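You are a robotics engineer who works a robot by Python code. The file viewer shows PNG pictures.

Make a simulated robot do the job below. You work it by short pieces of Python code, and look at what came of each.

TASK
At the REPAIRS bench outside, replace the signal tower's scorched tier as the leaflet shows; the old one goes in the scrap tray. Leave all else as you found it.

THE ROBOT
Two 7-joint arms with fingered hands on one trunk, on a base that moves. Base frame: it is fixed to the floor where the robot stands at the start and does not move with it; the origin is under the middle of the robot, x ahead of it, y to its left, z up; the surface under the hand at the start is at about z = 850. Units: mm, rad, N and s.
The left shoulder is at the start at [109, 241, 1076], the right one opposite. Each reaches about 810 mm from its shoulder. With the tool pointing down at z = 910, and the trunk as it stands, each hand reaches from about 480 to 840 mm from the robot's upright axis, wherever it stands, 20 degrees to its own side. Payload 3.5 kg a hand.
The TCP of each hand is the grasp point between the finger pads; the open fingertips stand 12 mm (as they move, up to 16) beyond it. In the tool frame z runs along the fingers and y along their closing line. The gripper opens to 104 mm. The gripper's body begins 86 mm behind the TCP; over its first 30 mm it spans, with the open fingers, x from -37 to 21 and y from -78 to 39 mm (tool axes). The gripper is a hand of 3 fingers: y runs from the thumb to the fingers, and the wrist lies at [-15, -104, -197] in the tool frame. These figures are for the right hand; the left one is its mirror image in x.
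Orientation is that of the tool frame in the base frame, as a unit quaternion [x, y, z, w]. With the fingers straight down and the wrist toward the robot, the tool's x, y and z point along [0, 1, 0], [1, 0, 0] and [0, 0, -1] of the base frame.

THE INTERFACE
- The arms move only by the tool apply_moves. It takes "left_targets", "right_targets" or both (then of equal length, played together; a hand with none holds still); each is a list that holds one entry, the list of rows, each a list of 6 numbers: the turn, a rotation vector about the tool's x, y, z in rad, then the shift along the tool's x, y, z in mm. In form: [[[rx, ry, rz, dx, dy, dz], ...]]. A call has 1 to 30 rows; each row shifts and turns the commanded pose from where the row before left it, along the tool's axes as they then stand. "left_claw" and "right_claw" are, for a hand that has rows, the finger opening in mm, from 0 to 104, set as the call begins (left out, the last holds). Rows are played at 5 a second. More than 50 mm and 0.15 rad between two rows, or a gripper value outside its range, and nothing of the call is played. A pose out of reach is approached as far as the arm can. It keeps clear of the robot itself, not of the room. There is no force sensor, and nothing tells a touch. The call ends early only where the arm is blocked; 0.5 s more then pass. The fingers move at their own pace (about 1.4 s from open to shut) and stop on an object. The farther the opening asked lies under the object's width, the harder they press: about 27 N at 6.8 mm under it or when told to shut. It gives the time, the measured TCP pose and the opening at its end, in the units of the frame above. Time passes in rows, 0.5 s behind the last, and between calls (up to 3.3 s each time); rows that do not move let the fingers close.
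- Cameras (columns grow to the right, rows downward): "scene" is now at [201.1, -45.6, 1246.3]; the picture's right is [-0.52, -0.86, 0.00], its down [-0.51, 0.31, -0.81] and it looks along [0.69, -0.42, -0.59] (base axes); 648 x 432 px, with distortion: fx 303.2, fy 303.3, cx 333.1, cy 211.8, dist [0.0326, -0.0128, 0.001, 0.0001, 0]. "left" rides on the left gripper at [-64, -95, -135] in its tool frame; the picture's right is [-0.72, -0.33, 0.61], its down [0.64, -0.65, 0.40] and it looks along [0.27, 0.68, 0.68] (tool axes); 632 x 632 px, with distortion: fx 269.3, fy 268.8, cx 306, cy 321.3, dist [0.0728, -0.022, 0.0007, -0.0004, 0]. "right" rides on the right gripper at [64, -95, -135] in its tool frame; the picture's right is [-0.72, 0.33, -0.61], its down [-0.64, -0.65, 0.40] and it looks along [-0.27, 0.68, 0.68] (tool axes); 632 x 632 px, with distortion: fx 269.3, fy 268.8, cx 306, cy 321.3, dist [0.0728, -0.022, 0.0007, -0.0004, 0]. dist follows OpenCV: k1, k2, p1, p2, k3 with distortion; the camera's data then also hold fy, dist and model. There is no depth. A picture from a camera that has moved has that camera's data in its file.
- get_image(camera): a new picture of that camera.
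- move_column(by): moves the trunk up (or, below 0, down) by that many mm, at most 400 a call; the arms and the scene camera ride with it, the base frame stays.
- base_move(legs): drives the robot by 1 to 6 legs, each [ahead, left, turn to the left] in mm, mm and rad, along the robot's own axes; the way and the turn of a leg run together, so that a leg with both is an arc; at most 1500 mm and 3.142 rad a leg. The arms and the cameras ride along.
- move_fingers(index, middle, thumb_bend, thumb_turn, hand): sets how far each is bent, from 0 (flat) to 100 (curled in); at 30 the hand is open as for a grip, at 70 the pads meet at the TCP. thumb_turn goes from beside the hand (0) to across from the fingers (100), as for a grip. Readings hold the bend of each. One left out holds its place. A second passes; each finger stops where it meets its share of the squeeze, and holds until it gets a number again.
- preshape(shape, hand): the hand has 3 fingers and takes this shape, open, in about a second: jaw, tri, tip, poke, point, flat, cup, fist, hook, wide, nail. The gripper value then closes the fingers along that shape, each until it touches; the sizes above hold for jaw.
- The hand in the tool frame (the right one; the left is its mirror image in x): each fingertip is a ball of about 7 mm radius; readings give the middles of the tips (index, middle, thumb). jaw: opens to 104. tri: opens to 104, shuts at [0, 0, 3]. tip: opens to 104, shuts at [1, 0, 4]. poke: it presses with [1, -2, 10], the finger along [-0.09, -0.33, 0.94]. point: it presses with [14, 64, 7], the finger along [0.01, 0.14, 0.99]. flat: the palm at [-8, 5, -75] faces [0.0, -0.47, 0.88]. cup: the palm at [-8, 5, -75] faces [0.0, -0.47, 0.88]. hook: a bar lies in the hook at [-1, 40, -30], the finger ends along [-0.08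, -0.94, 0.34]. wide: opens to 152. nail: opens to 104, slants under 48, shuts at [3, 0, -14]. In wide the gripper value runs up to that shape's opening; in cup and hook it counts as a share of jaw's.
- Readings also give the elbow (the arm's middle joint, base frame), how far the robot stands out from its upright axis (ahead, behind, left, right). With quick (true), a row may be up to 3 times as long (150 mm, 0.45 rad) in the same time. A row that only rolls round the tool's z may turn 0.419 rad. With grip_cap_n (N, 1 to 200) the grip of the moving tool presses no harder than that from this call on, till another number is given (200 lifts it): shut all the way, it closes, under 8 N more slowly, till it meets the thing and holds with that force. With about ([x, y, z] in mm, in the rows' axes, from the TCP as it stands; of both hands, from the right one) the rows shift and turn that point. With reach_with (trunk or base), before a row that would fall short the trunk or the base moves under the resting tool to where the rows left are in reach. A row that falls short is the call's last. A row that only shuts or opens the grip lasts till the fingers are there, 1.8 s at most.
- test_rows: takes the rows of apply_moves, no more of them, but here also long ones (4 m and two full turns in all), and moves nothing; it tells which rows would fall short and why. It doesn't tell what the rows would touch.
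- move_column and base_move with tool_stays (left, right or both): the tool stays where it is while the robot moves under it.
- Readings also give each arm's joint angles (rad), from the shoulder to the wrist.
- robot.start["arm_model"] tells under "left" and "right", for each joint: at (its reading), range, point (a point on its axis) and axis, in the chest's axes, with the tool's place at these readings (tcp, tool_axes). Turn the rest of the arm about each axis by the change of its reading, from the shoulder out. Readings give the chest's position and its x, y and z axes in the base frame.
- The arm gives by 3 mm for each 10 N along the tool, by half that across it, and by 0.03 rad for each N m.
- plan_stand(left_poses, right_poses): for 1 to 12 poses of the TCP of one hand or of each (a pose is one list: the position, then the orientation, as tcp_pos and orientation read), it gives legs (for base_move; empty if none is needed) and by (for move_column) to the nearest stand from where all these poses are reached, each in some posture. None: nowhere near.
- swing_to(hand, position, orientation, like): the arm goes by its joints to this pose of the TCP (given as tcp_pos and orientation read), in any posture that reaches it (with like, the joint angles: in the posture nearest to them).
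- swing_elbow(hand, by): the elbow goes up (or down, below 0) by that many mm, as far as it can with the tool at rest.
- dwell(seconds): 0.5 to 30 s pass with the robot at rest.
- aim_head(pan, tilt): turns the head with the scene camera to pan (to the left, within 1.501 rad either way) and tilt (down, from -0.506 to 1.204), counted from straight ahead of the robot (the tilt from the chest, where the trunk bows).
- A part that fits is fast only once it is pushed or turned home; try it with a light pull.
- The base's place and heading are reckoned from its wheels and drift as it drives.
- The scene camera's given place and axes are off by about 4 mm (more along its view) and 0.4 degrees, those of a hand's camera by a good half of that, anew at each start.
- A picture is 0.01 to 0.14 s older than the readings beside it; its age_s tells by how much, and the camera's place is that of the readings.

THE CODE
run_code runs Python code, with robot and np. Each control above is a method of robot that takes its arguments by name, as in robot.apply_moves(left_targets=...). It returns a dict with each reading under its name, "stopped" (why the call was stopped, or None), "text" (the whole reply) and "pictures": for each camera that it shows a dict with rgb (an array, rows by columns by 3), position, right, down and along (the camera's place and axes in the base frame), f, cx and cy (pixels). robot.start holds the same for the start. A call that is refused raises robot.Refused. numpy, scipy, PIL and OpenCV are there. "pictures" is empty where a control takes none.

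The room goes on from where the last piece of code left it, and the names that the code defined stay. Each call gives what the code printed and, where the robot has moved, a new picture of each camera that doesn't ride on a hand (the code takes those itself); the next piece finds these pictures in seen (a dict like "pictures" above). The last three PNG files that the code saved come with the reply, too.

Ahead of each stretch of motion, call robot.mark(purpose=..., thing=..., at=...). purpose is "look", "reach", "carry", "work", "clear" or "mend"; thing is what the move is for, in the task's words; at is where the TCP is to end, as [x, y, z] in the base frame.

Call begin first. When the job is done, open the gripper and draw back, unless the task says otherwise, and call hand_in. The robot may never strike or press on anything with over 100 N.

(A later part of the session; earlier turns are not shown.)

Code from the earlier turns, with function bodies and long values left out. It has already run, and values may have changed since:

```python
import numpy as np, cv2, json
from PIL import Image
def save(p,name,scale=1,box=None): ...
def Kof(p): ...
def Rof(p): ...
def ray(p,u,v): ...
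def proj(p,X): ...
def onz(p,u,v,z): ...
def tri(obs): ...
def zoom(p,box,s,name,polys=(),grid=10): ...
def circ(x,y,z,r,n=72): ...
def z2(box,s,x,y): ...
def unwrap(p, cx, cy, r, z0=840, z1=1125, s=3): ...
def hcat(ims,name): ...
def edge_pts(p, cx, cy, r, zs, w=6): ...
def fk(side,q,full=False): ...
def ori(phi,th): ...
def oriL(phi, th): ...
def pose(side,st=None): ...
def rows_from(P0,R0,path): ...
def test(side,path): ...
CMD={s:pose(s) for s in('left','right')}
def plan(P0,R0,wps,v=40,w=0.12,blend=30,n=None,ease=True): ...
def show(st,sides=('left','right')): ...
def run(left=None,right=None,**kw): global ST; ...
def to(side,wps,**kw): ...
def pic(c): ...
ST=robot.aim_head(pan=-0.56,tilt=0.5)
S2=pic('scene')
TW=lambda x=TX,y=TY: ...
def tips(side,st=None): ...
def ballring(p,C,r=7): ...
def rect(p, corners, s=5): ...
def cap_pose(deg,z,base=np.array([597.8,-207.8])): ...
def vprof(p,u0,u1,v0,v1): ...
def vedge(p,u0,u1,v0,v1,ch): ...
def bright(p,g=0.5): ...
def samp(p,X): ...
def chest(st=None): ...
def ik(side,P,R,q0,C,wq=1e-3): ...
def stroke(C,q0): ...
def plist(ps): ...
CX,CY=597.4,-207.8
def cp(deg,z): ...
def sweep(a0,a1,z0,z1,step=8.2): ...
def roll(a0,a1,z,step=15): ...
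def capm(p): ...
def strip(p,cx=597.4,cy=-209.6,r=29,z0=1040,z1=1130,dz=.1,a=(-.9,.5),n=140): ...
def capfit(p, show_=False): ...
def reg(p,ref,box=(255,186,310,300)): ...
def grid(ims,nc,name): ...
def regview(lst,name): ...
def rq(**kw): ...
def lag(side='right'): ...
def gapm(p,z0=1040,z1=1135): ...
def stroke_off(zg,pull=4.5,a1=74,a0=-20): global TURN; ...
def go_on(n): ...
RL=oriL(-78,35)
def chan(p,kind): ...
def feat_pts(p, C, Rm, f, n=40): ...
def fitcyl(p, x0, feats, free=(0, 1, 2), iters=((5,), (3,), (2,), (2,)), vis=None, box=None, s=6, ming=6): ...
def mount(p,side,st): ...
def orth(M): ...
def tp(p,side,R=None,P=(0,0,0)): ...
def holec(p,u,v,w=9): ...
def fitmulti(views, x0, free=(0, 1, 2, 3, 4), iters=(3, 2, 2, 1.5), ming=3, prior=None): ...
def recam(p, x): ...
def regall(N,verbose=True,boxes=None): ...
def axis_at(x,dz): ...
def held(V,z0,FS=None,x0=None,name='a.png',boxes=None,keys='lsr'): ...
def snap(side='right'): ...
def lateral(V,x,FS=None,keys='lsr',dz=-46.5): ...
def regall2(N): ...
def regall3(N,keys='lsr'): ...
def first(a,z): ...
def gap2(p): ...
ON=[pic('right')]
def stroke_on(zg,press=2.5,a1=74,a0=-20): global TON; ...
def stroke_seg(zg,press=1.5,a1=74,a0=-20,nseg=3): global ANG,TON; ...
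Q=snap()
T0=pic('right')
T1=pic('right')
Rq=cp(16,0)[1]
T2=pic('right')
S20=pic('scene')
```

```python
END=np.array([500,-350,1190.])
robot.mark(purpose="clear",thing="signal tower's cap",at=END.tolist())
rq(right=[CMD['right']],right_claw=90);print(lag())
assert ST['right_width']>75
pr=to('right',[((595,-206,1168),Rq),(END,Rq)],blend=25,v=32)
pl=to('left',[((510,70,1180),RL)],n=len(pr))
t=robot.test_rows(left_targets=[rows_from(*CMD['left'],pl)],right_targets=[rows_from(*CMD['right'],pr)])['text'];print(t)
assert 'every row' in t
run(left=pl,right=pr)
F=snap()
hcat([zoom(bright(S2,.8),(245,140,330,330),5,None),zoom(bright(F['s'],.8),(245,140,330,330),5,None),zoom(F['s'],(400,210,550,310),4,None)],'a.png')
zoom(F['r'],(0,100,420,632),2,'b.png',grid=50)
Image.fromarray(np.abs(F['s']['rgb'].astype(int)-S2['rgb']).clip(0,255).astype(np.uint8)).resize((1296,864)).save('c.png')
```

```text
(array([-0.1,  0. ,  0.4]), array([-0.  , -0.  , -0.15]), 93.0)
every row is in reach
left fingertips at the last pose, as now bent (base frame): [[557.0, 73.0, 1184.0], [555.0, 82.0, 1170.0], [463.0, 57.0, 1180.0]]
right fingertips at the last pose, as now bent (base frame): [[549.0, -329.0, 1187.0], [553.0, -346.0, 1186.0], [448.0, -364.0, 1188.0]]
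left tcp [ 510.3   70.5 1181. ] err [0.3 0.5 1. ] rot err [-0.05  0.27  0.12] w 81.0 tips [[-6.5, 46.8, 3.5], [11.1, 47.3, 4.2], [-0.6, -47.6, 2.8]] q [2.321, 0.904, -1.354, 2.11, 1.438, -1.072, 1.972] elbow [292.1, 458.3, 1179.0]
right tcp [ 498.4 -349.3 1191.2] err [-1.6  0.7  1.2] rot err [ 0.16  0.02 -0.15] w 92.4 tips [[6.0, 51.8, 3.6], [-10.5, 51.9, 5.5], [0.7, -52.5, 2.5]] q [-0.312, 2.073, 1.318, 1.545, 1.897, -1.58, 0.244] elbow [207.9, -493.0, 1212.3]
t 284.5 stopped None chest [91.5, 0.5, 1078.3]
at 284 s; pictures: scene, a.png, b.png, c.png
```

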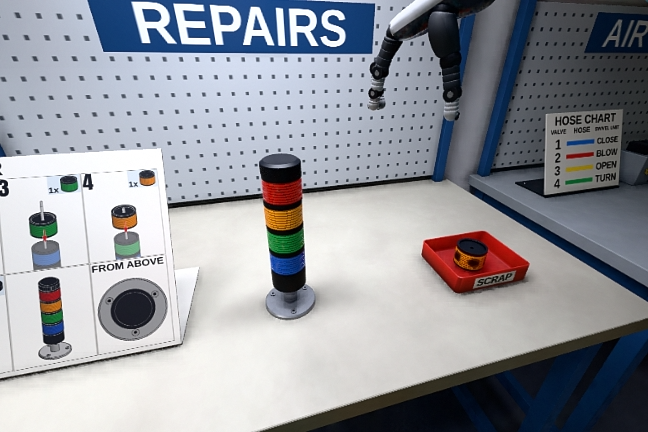

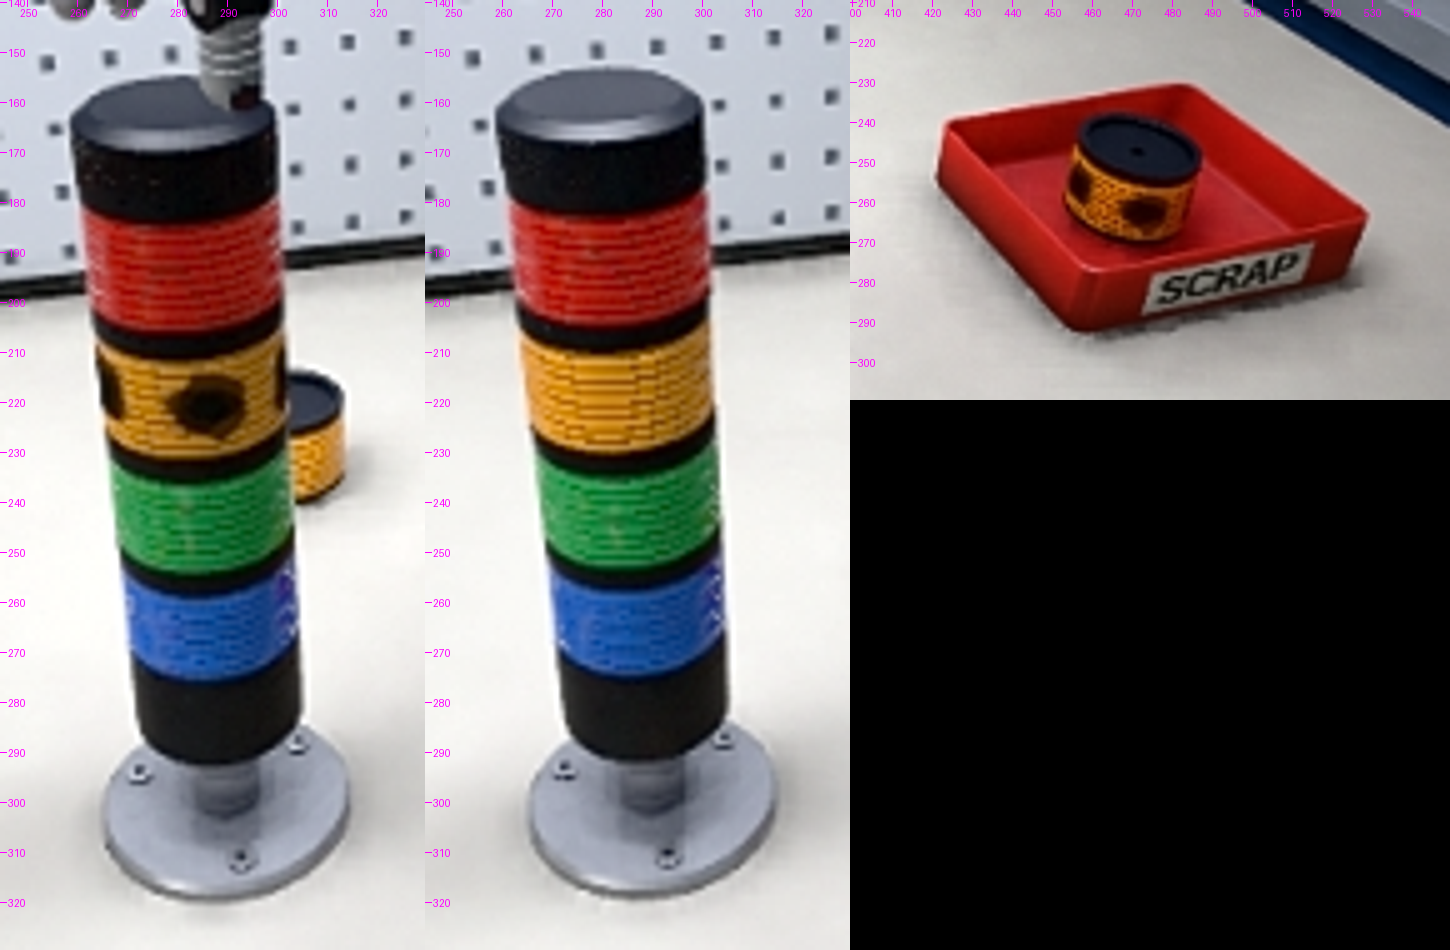

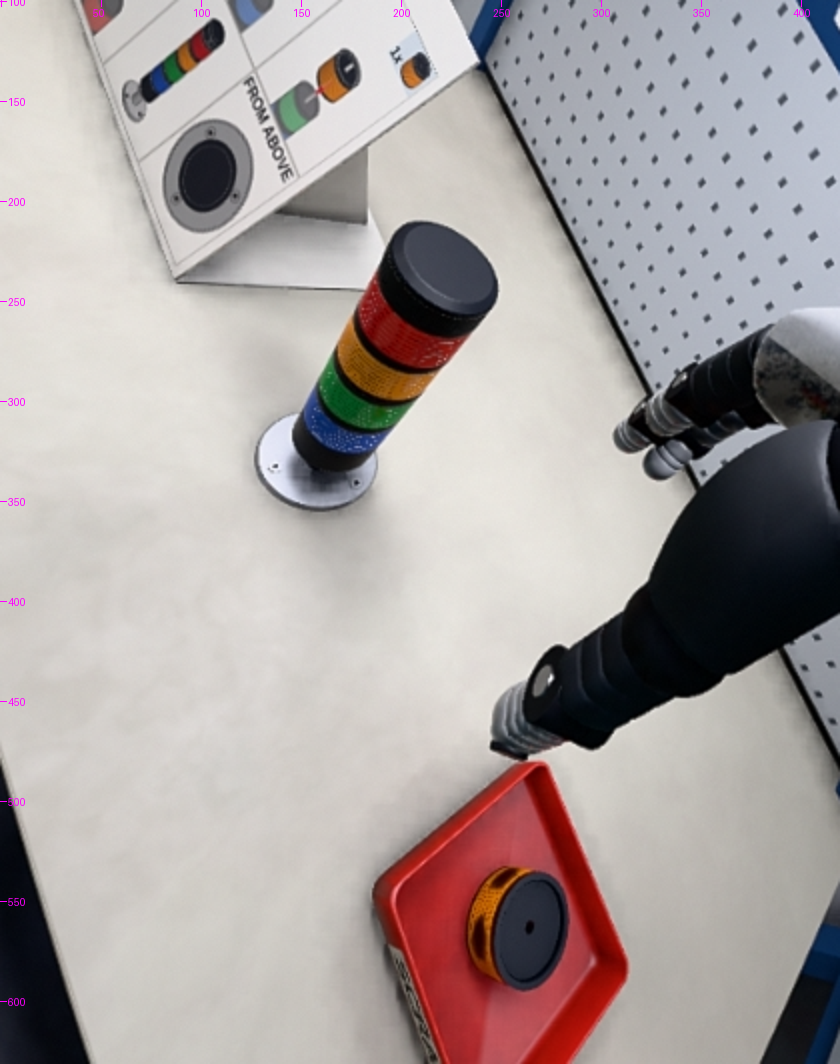

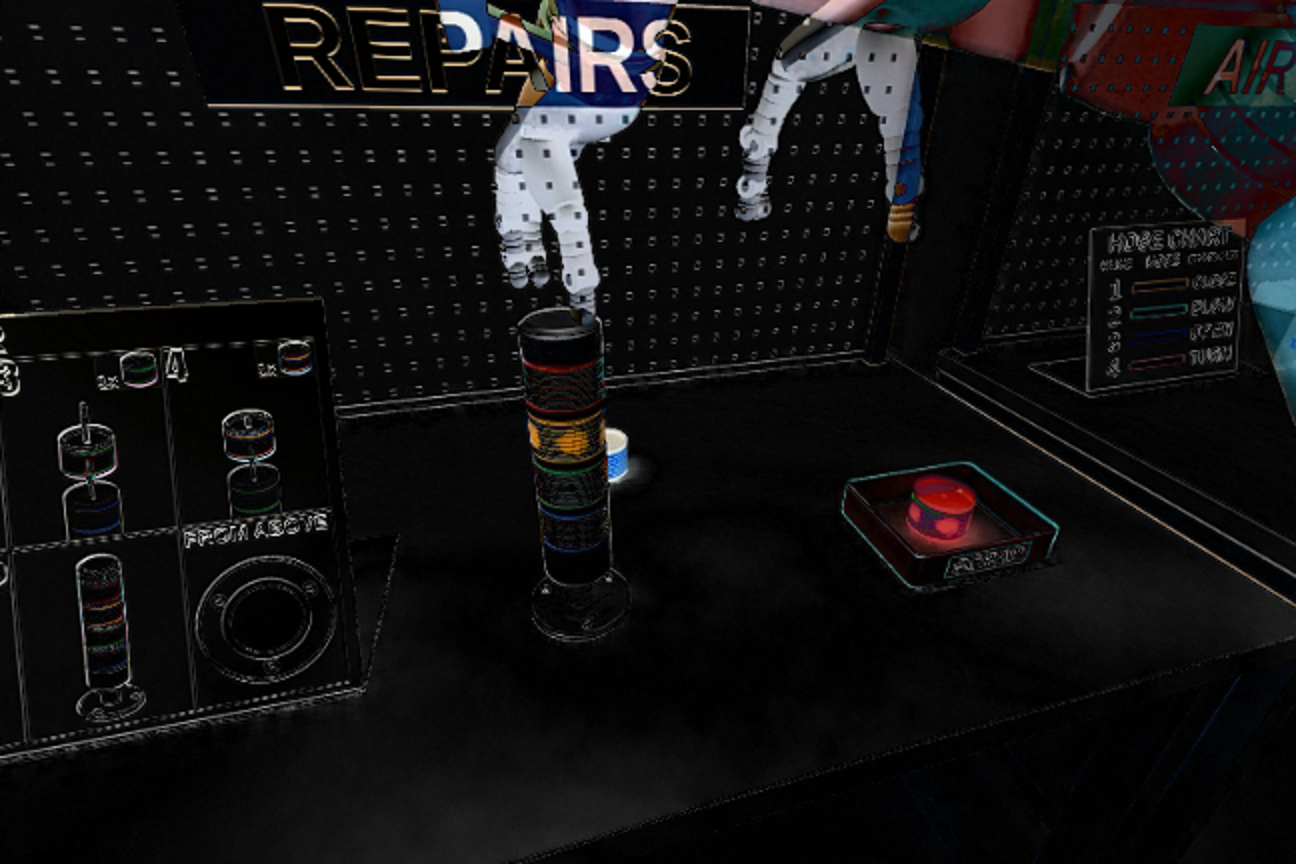

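Request:
hand_in()

```text
Handed in.
```

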